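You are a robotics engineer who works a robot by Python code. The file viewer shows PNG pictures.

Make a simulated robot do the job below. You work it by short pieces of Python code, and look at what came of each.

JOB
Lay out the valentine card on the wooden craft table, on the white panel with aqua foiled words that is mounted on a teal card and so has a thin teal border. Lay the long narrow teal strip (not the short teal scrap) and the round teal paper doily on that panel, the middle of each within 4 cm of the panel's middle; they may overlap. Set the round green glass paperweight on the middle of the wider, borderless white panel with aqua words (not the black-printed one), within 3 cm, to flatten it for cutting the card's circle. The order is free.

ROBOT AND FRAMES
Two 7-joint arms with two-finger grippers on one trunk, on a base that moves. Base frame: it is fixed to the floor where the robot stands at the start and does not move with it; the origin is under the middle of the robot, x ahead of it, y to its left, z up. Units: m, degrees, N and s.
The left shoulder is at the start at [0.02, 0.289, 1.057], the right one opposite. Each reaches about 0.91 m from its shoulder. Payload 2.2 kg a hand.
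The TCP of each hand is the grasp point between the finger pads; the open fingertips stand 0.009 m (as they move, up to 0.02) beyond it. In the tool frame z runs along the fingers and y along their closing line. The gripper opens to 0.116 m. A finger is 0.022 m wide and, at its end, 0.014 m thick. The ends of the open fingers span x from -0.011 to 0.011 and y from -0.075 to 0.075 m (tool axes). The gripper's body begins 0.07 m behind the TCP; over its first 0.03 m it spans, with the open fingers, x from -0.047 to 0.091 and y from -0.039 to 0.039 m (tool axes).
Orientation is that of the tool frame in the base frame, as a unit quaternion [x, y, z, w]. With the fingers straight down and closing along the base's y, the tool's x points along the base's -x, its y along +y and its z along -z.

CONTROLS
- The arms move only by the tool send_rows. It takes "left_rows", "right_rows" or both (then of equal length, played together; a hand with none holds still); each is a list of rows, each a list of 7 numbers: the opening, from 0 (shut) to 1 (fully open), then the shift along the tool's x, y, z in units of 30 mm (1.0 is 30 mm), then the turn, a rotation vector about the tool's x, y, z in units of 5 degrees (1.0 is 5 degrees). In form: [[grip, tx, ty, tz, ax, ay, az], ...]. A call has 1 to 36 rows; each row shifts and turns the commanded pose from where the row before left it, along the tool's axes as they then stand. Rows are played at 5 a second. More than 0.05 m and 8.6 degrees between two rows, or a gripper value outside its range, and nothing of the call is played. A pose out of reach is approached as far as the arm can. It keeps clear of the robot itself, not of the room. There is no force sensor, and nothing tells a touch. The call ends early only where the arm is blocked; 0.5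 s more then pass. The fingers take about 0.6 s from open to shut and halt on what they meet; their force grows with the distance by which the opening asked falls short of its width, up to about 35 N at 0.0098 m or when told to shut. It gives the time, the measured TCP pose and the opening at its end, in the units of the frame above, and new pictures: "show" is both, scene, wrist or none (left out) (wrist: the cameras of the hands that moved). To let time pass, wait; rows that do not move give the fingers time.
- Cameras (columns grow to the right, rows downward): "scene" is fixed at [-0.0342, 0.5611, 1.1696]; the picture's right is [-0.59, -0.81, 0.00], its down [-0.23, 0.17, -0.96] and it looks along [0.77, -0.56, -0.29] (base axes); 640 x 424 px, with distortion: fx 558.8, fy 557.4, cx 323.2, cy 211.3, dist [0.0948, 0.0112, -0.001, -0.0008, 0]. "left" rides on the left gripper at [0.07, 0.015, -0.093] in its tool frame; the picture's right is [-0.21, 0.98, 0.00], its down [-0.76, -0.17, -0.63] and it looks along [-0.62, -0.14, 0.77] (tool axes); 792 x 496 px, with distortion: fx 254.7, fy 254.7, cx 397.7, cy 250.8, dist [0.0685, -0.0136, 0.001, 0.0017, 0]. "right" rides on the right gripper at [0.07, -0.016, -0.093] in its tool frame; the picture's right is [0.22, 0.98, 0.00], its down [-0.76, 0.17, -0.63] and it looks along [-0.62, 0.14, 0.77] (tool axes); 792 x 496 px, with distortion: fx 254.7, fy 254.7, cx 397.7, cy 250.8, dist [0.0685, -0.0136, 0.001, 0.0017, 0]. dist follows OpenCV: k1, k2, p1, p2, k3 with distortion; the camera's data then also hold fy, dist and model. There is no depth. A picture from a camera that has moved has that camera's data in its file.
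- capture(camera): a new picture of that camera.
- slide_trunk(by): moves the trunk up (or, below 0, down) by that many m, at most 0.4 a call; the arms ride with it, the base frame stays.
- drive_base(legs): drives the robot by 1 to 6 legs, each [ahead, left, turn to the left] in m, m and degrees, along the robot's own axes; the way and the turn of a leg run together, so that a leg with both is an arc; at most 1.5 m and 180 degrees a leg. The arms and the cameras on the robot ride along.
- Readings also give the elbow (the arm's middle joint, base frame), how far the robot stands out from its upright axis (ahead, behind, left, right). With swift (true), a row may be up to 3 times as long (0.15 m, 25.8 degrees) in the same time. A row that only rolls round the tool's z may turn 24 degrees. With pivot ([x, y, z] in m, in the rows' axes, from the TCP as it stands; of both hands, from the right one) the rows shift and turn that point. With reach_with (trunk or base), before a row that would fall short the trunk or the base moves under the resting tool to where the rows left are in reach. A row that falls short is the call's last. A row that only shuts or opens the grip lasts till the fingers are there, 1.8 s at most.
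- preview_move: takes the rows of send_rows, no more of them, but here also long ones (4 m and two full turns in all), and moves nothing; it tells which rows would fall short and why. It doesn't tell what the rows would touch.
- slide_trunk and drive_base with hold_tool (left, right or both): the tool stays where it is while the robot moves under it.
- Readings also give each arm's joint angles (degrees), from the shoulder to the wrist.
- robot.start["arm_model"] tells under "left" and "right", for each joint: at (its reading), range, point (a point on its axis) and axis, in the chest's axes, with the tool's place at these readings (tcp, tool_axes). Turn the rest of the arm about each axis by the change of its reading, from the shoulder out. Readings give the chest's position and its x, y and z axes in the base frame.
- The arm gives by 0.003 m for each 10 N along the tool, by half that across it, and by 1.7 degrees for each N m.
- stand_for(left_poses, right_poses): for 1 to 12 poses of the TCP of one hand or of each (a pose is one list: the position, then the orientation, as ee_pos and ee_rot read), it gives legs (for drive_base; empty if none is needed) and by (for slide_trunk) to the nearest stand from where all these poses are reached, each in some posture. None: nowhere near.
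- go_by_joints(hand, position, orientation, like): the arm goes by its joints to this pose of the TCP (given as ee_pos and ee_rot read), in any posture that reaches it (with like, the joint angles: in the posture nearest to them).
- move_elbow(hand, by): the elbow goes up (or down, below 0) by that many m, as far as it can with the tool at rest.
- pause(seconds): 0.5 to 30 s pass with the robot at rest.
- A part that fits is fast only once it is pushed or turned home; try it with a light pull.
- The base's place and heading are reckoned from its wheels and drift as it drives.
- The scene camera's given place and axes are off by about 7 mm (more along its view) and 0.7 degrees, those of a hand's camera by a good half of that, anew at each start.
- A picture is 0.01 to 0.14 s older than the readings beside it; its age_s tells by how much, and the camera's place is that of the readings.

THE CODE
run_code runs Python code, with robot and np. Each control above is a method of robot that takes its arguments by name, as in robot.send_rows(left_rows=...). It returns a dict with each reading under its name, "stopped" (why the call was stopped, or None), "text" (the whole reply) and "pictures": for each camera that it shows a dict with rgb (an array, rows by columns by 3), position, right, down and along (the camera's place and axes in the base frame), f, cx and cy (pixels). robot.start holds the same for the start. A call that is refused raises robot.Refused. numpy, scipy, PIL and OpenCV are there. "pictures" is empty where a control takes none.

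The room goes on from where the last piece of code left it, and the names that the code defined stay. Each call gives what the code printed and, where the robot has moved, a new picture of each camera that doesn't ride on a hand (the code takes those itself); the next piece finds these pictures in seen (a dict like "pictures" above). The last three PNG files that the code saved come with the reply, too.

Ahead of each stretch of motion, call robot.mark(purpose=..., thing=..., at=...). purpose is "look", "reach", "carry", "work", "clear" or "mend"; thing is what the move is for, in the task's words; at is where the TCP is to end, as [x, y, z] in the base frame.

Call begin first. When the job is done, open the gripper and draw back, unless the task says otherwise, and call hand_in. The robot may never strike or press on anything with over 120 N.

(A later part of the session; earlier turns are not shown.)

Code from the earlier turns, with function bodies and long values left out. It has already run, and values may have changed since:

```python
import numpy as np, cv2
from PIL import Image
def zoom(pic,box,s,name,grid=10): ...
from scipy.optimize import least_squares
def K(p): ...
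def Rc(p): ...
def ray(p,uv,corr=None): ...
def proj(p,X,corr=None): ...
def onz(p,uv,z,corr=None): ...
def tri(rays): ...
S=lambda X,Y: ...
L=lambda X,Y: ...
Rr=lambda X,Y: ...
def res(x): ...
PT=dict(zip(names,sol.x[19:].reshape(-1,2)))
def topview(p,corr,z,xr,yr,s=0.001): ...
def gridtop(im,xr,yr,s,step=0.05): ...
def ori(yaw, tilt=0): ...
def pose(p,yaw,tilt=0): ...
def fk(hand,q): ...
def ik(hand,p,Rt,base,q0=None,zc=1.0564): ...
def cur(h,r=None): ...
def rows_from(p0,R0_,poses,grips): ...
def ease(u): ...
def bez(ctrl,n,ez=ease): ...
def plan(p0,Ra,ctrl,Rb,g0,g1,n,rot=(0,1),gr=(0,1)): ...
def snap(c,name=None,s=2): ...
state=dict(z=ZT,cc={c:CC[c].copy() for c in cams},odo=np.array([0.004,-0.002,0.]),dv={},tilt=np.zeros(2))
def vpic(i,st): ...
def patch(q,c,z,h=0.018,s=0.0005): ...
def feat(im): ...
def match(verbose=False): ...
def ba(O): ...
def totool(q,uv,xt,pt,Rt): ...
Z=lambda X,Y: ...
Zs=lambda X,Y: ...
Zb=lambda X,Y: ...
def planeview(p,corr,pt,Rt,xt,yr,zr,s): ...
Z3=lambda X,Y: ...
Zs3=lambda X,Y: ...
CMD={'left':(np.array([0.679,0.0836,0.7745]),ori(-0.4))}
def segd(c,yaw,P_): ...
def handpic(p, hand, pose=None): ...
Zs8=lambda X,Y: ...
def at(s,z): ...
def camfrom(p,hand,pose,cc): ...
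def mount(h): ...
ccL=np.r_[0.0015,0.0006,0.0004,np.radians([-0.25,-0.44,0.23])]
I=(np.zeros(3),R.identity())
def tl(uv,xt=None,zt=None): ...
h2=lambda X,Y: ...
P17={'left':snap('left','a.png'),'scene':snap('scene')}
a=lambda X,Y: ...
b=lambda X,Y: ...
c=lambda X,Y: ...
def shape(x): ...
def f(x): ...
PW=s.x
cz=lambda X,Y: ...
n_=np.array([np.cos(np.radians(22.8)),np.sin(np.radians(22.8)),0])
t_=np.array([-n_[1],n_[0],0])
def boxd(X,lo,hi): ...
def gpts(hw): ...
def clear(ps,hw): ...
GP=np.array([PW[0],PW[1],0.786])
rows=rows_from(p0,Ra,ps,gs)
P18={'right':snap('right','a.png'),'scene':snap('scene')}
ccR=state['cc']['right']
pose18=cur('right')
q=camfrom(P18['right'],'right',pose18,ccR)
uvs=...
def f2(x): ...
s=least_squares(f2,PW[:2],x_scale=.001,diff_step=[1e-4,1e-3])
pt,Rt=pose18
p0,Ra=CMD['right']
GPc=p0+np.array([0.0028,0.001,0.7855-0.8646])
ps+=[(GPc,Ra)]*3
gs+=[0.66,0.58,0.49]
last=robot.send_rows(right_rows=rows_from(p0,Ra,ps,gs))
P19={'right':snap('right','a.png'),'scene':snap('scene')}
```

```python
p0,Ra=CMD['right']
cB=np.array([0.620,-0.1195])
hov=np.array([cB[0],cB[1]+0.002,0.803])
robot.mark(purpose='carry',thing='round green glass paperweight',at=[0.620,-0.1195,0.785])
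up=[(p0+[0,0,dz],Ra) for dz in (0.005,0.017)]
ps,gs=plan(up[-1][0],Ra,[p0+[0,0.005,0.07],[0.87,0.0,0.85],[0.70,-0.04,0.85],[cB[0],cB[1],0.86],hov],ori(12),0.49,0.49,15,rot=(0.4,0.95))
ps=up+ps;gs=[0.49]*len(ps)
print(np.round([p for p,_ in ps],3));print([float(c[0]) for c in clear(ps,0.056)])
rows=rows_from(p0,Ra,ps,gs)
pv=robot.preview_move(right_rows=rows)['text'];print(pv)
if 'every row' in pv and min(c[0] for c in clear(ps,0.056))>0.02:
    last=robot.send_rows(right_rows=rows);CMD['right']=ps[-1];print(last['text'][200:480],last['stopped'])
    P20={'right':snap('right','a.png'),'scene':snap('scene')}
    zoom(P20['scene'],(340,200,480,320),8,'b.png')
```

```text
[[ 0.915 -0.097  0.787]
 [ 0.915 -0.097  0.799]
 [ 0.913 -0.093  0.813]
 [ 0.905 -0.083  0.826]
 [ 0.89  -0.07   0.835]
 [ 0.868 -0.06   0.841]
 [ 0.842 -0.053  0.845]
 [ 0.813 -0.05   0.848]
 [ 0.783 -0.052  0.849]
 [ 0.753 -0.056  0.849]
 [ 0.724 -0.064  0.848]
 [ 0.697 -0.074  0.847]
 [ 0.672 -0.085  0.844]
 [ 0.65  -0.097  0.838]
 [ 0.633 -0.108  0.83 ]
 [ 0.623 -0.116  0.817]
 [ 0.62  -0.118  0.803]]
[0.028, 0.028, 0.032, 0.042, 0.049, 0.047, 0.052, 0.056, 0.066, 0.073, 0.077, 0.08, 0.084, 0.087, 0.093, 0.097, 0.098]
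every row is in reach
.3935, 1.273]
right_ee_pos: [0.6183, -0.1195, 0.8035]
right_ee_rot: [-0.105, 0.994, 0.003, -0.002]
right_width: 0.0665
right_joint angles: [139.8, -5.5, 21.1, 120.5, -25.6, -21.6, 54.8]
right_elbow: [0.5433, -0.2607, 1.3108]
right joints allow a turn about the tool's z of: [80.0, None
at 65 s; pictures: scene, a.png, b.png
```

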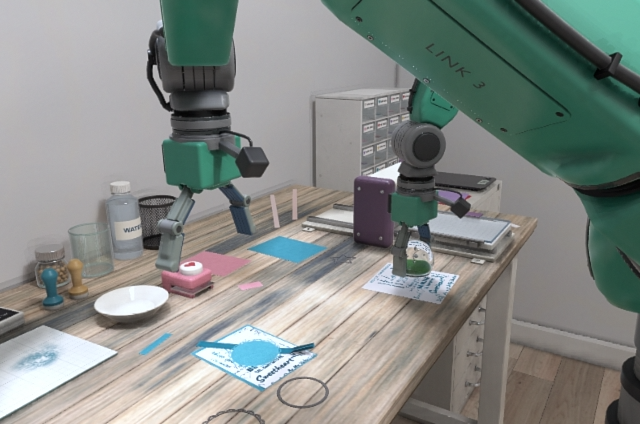

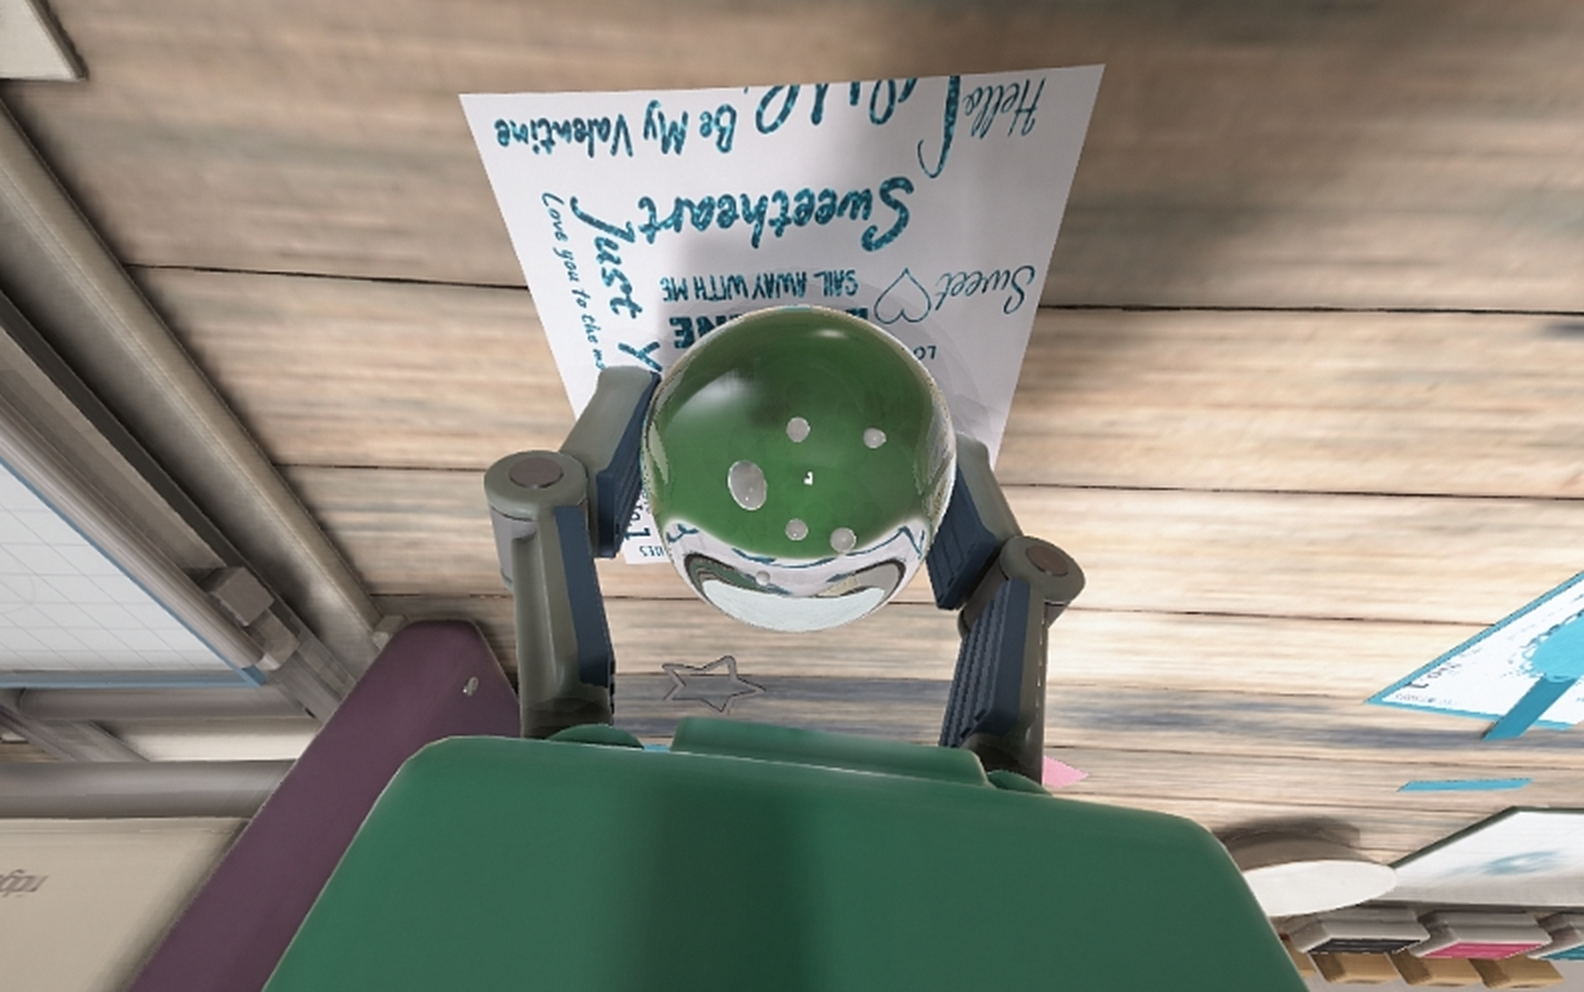

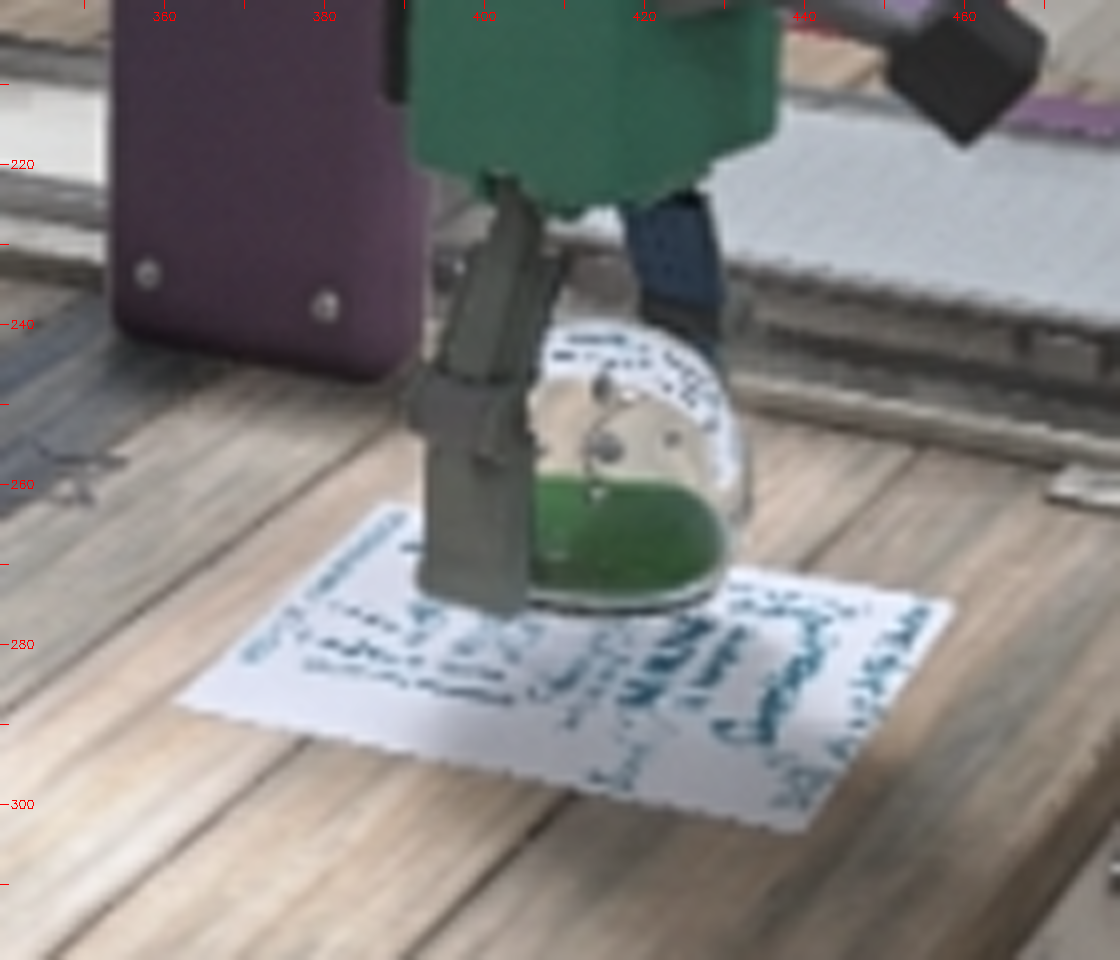

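```python
pose20=cur('right');q=camfrom(P20['right'],'right',pose20,ccR)
cs=[onz(q,h2(*uv),0.7605) for uv in [(459,94),(1105,64),(627,564)]];cm=(cs[1]+cs[2])/2
print(np.round(cs,4),cm,pose20[0])
p0,Ra=CMD['right']
d=np.r_[cm[:2]-pose20[0][:2],0];print(d)
assert np.linalg.norm(d)<0.01
ps=[(p0+d*min(1,2*u)+[0,0,-0.0200*u],Ra) for u in (0.38,0.7,0.89,1.0)]
last=robot.send_rows(right_rows=rows_from(p0,Ra,ps,[0.49]*4));CMD['right']=ps[-1];print(last['text'][200:400],last['stopped'],ps[-1][0])
P21={'right':snap('right','a.png'),'scene':snap('scene')}
zoom(P21['scene'],(340,200,480,320),8,'b.png')
```

```text
[[ 0.5861 -0.2086  0.7605]
 [ 0.5283 -0.0927  0.7605]
 [ 0.7092 -0.1477  0.7605]] [ 0.6187599  -0.12023727  0.7605    ] [ 0.6183 -0.1195  0.8035]
[ 0.0004599  -0.00073727  0.        ]
.3935, 1.273]
right_ee_pos: [0.6175, -0.1206, 0.786]
right_ee_rot: [-0.106, 0.994, -0.002, 0.001]
right_width: 0.0665
right_joint angles: [137.8, -7.6, 19.8, 120.1, -25.7, -19.2, 55.3]
right_elbow: [0 None [ 0.6204599  -0.11823727  0.783     ]
at 66 s; pictures: scene, a.png, b.png
```

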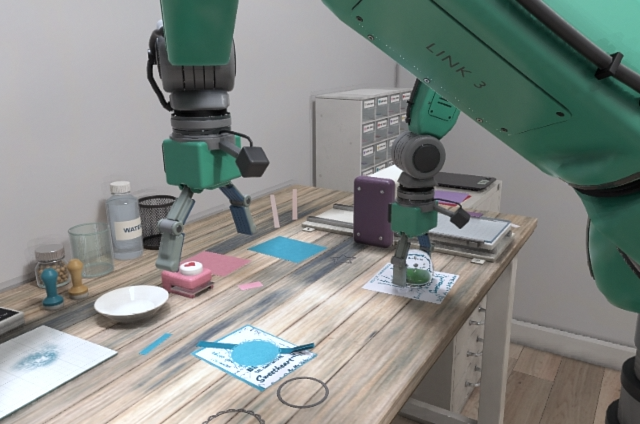

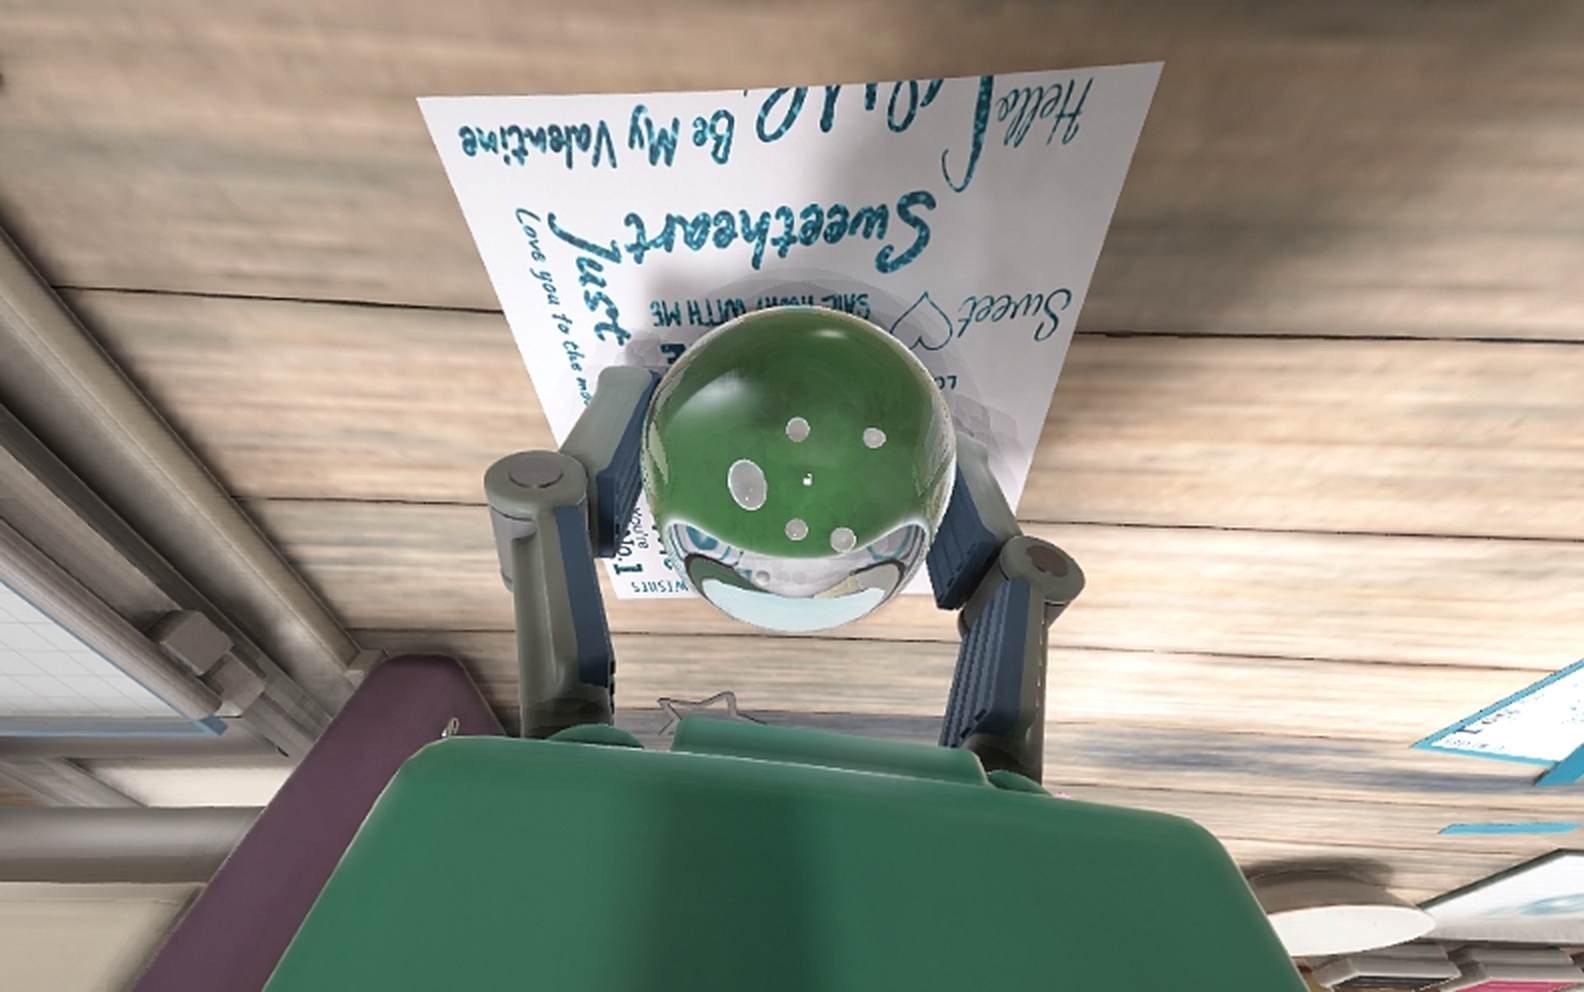

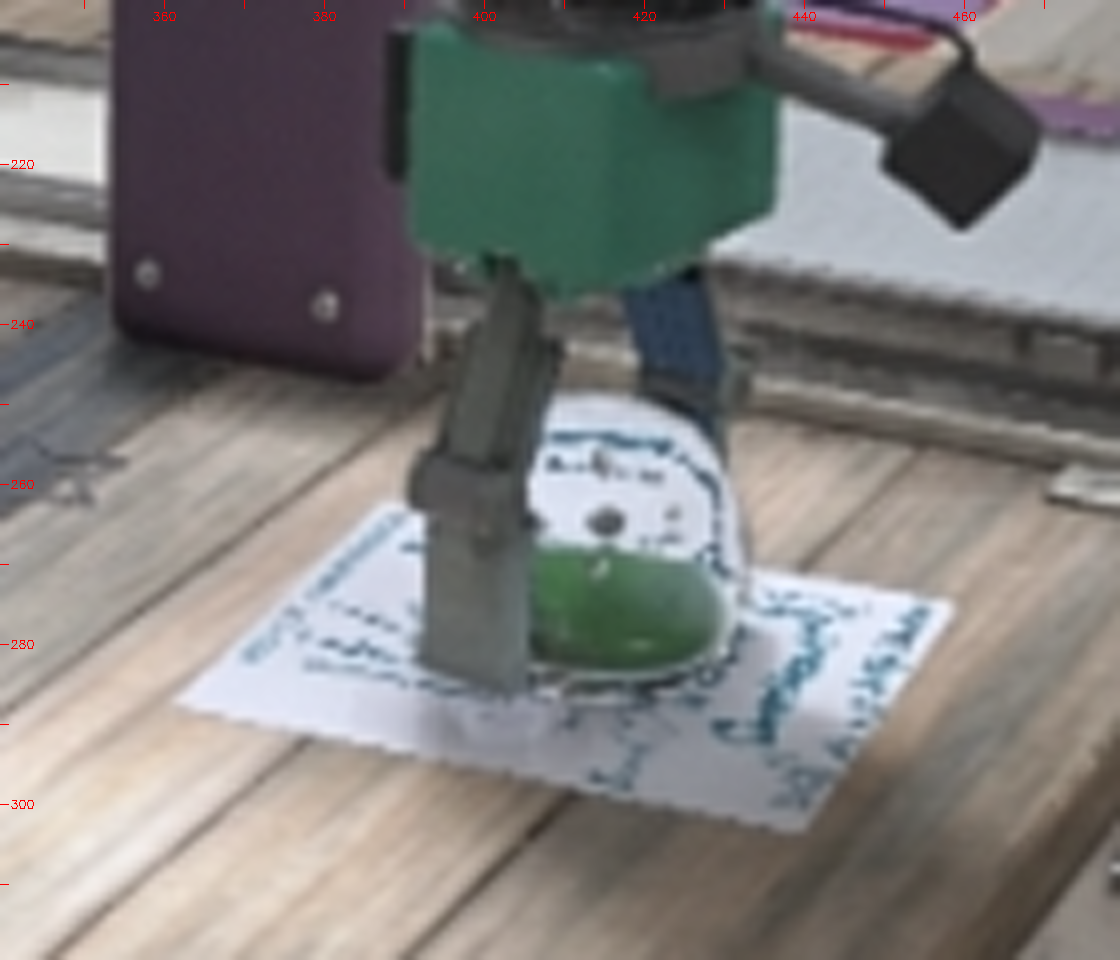

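```python
p0,Ra=CMD['right']
tg=np.array([0.575,-0.15,0.96])
robot.mark(purpose='clear',thing='round green glass paperweight',at=list(map(float,tg)))
ps=[(p0,Ra)]*4;gs=[0.58,0.68,0.8,0.85]
p2,g2=plan(p0,Ra,[p0+[0,0,0.10],p0+[0,0,0.14],tg],ori(18),0.85,1.0,7,rot=(0.4,1))
ps+=p2;gs+=g2
last=robot.send_rows(right_rows=rows_from(p0,Ra,ps,gs));CMD['right']=ps[-1];print(last['text'],last['stopped'])
PF={'right':snap('right','a.png'),'scene':snap('scene','b.png'),'left':snap('left')}
qR=camfrom(PF['right'],'right',cur('right'),ccR);qL=camfrom(PF['left'],'left',cur('left'),ccL)
xr=(0.42,1.0);yr=(-0.3,0.42)
Image.fromarray(np.vstack([gridtop(topview(q,None,0.760,xr,yr,0.0007),xr,yr,0.0007) for q in (qR,qL)])).save('c.png')
```

```text
time: 69.3
left_ee_pos: [0.5366, 0.3007, 0.9495]
left_ee_rot: [-0.215, 0.977, -0.004, 0.0]
left_width: 0.1145
left_joint angles: [138.4, 35.0, 40.0, 105.0, -54.9, -67.1, 46.8]
left_elbow: [0.2285, 0.3944, 1.2713]
right_ee_pos: [0.5721, -0.1533, 0.9637]
right_ee_rot: [-0.156, 0.988, -0.003, 0.001]
right_width: 0.1128
right_joint angles: [163.5, 8.0, 30.1, 128.0, -22.5, -43.5, 49.5]
right_elbow: [0.4591, -0.3837, 1.3961]
right joints allow a turn about the tool's z of: [140.0, -260.0]
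trunk travel left (down, up): [-0.2, 0.29]
robot x, y, heading: [0.1927, -0.1452, 23.2]
stands out: [0.544, 0.294, 0.566, 0.396]
chest position: [0.198, -0.1418, 1.0558]
chest axes: [[0.9185, 0.3954, -0.0036], [-0.3954, 0.9185, -0.0011], [0.0029, 0.0025, 1.0]] None
at 69 s; pictures: scene, a.png, b.png, c.png
```

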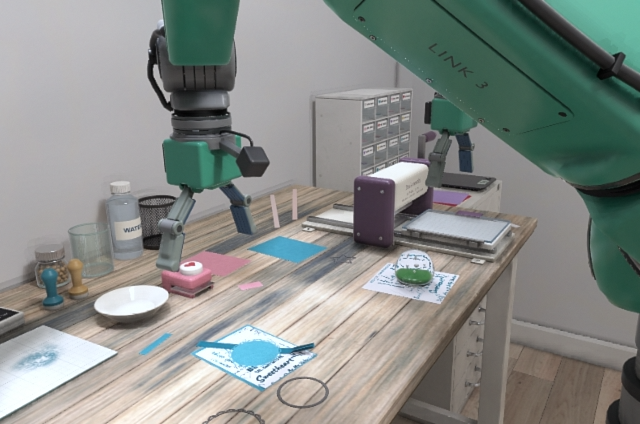

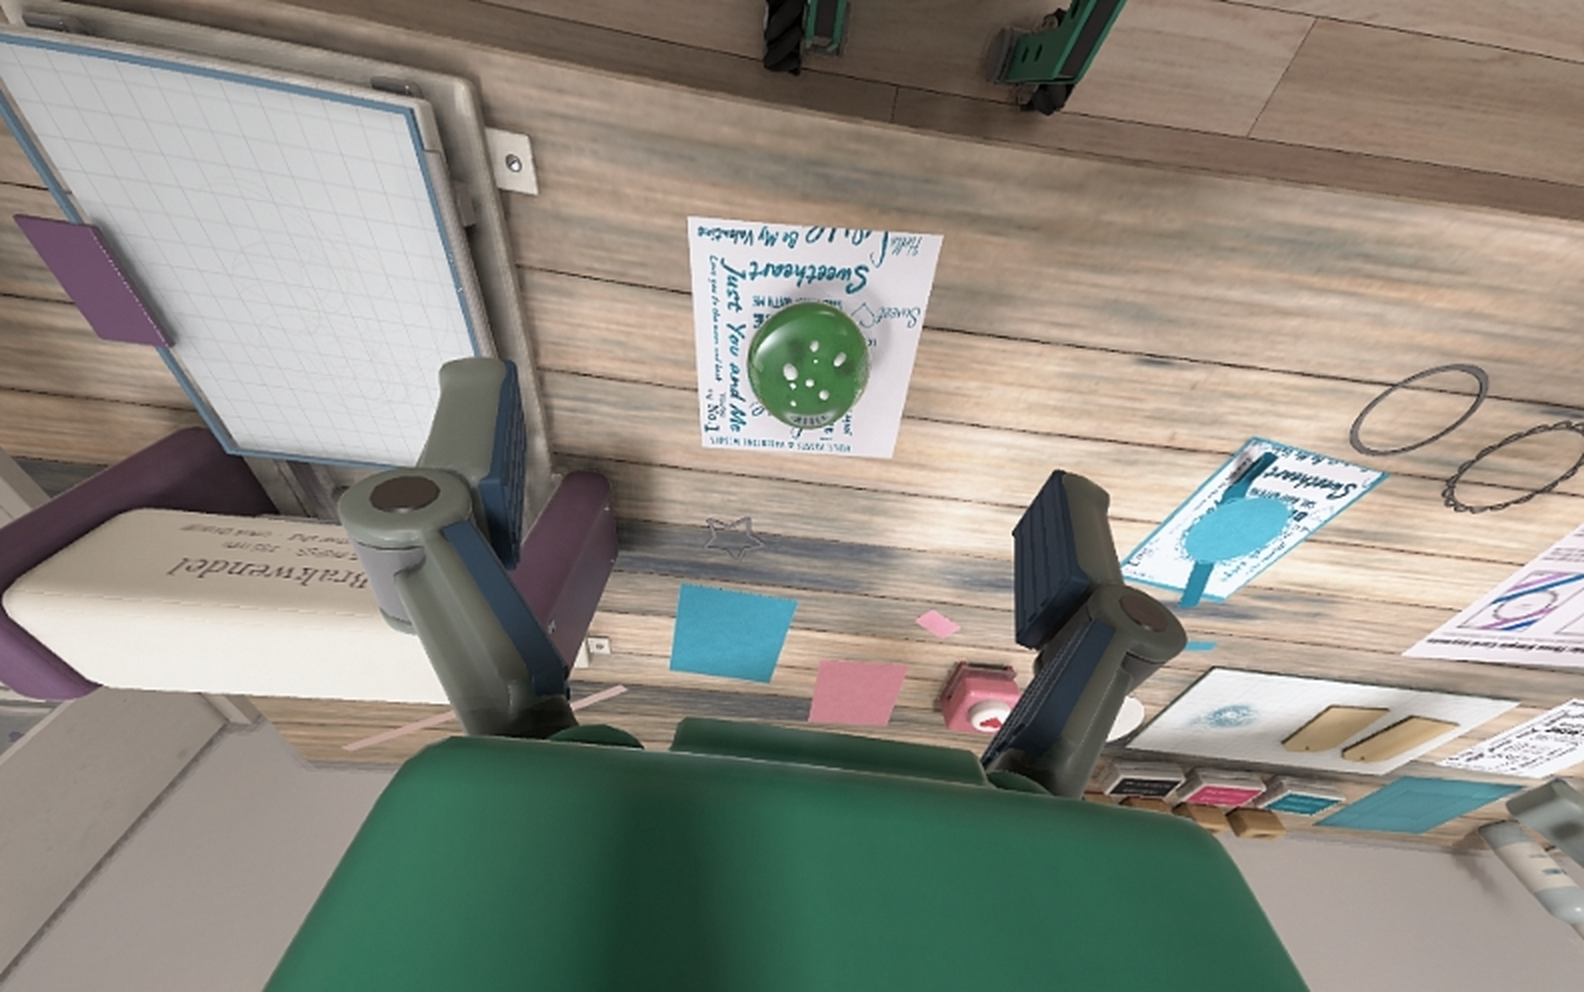

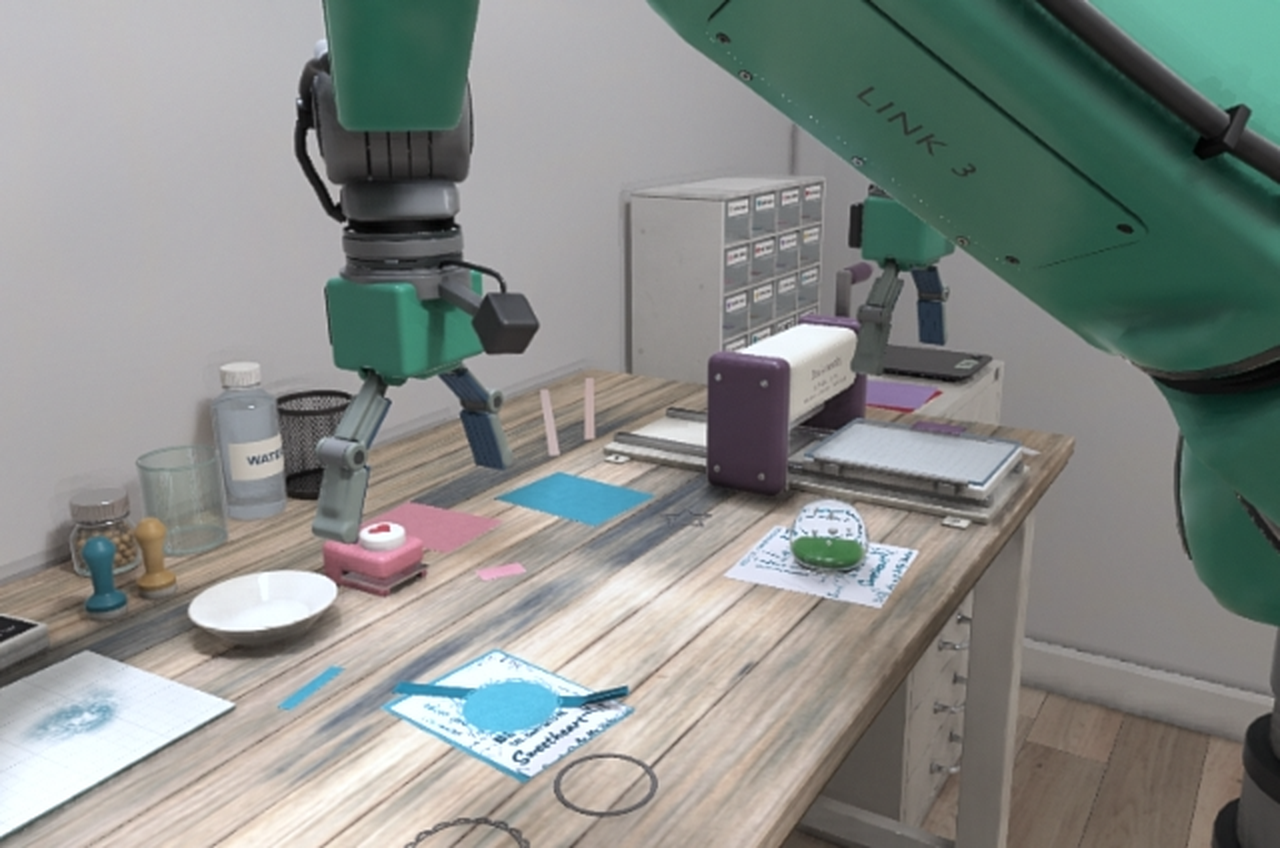

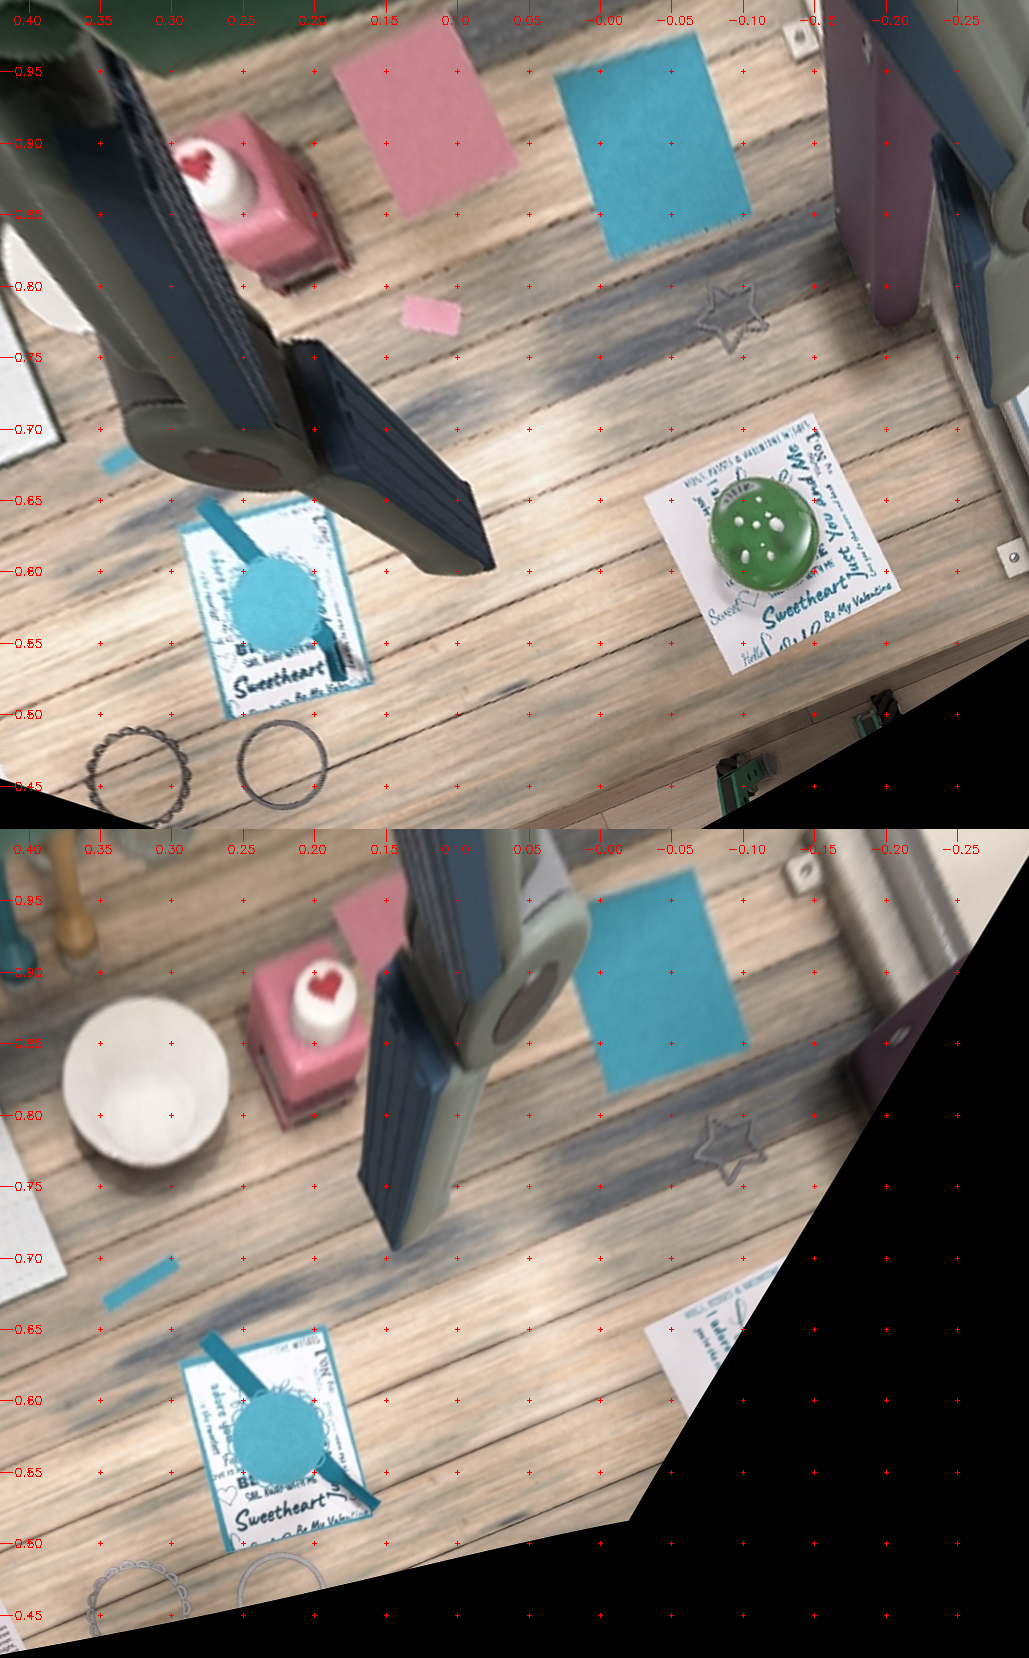

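```python
cBf=np.mean([onz(qR,h2(*uv),0.7603) for uv in [(688,216),(944,234),(893,458),(703,448)]],0)
pw=onz(qR,h2(808,365),0.76+0.025)
print('paperweight off',np.linalg.norm((pw-cBf)[:2]).round(4))
q=camfrom(P17['left'],'left',P17['left']['tcp']['left'],ccL)
card=(onz(q,h2(600,27),.761)+onz(q,h2(901,552),.761))/2
far=onz(q,h2(840,568),.761);mid=onz(q,h2(700,240),.761);sm=far+0.085*(mid-far)/np.linalg.norm(mid-far)
rim=np.array([onz(q,h2(*uv),.762) for uv in [(689,368),(902,365),(797,264),(795,464)]])
print('strip off',np.linalg.norm((sm-card)[:2]).round(4),'doily off',np.linalg.norm((rim.mean(0)-card)[:2]).round(4))
```

```text
paperweight off 0.0061
strip off 0.0119 doily off 0.0021
at 69 s; pictures: none, as the robot has not moved
```

Request:
hand_in()

```text
Handed in.
```

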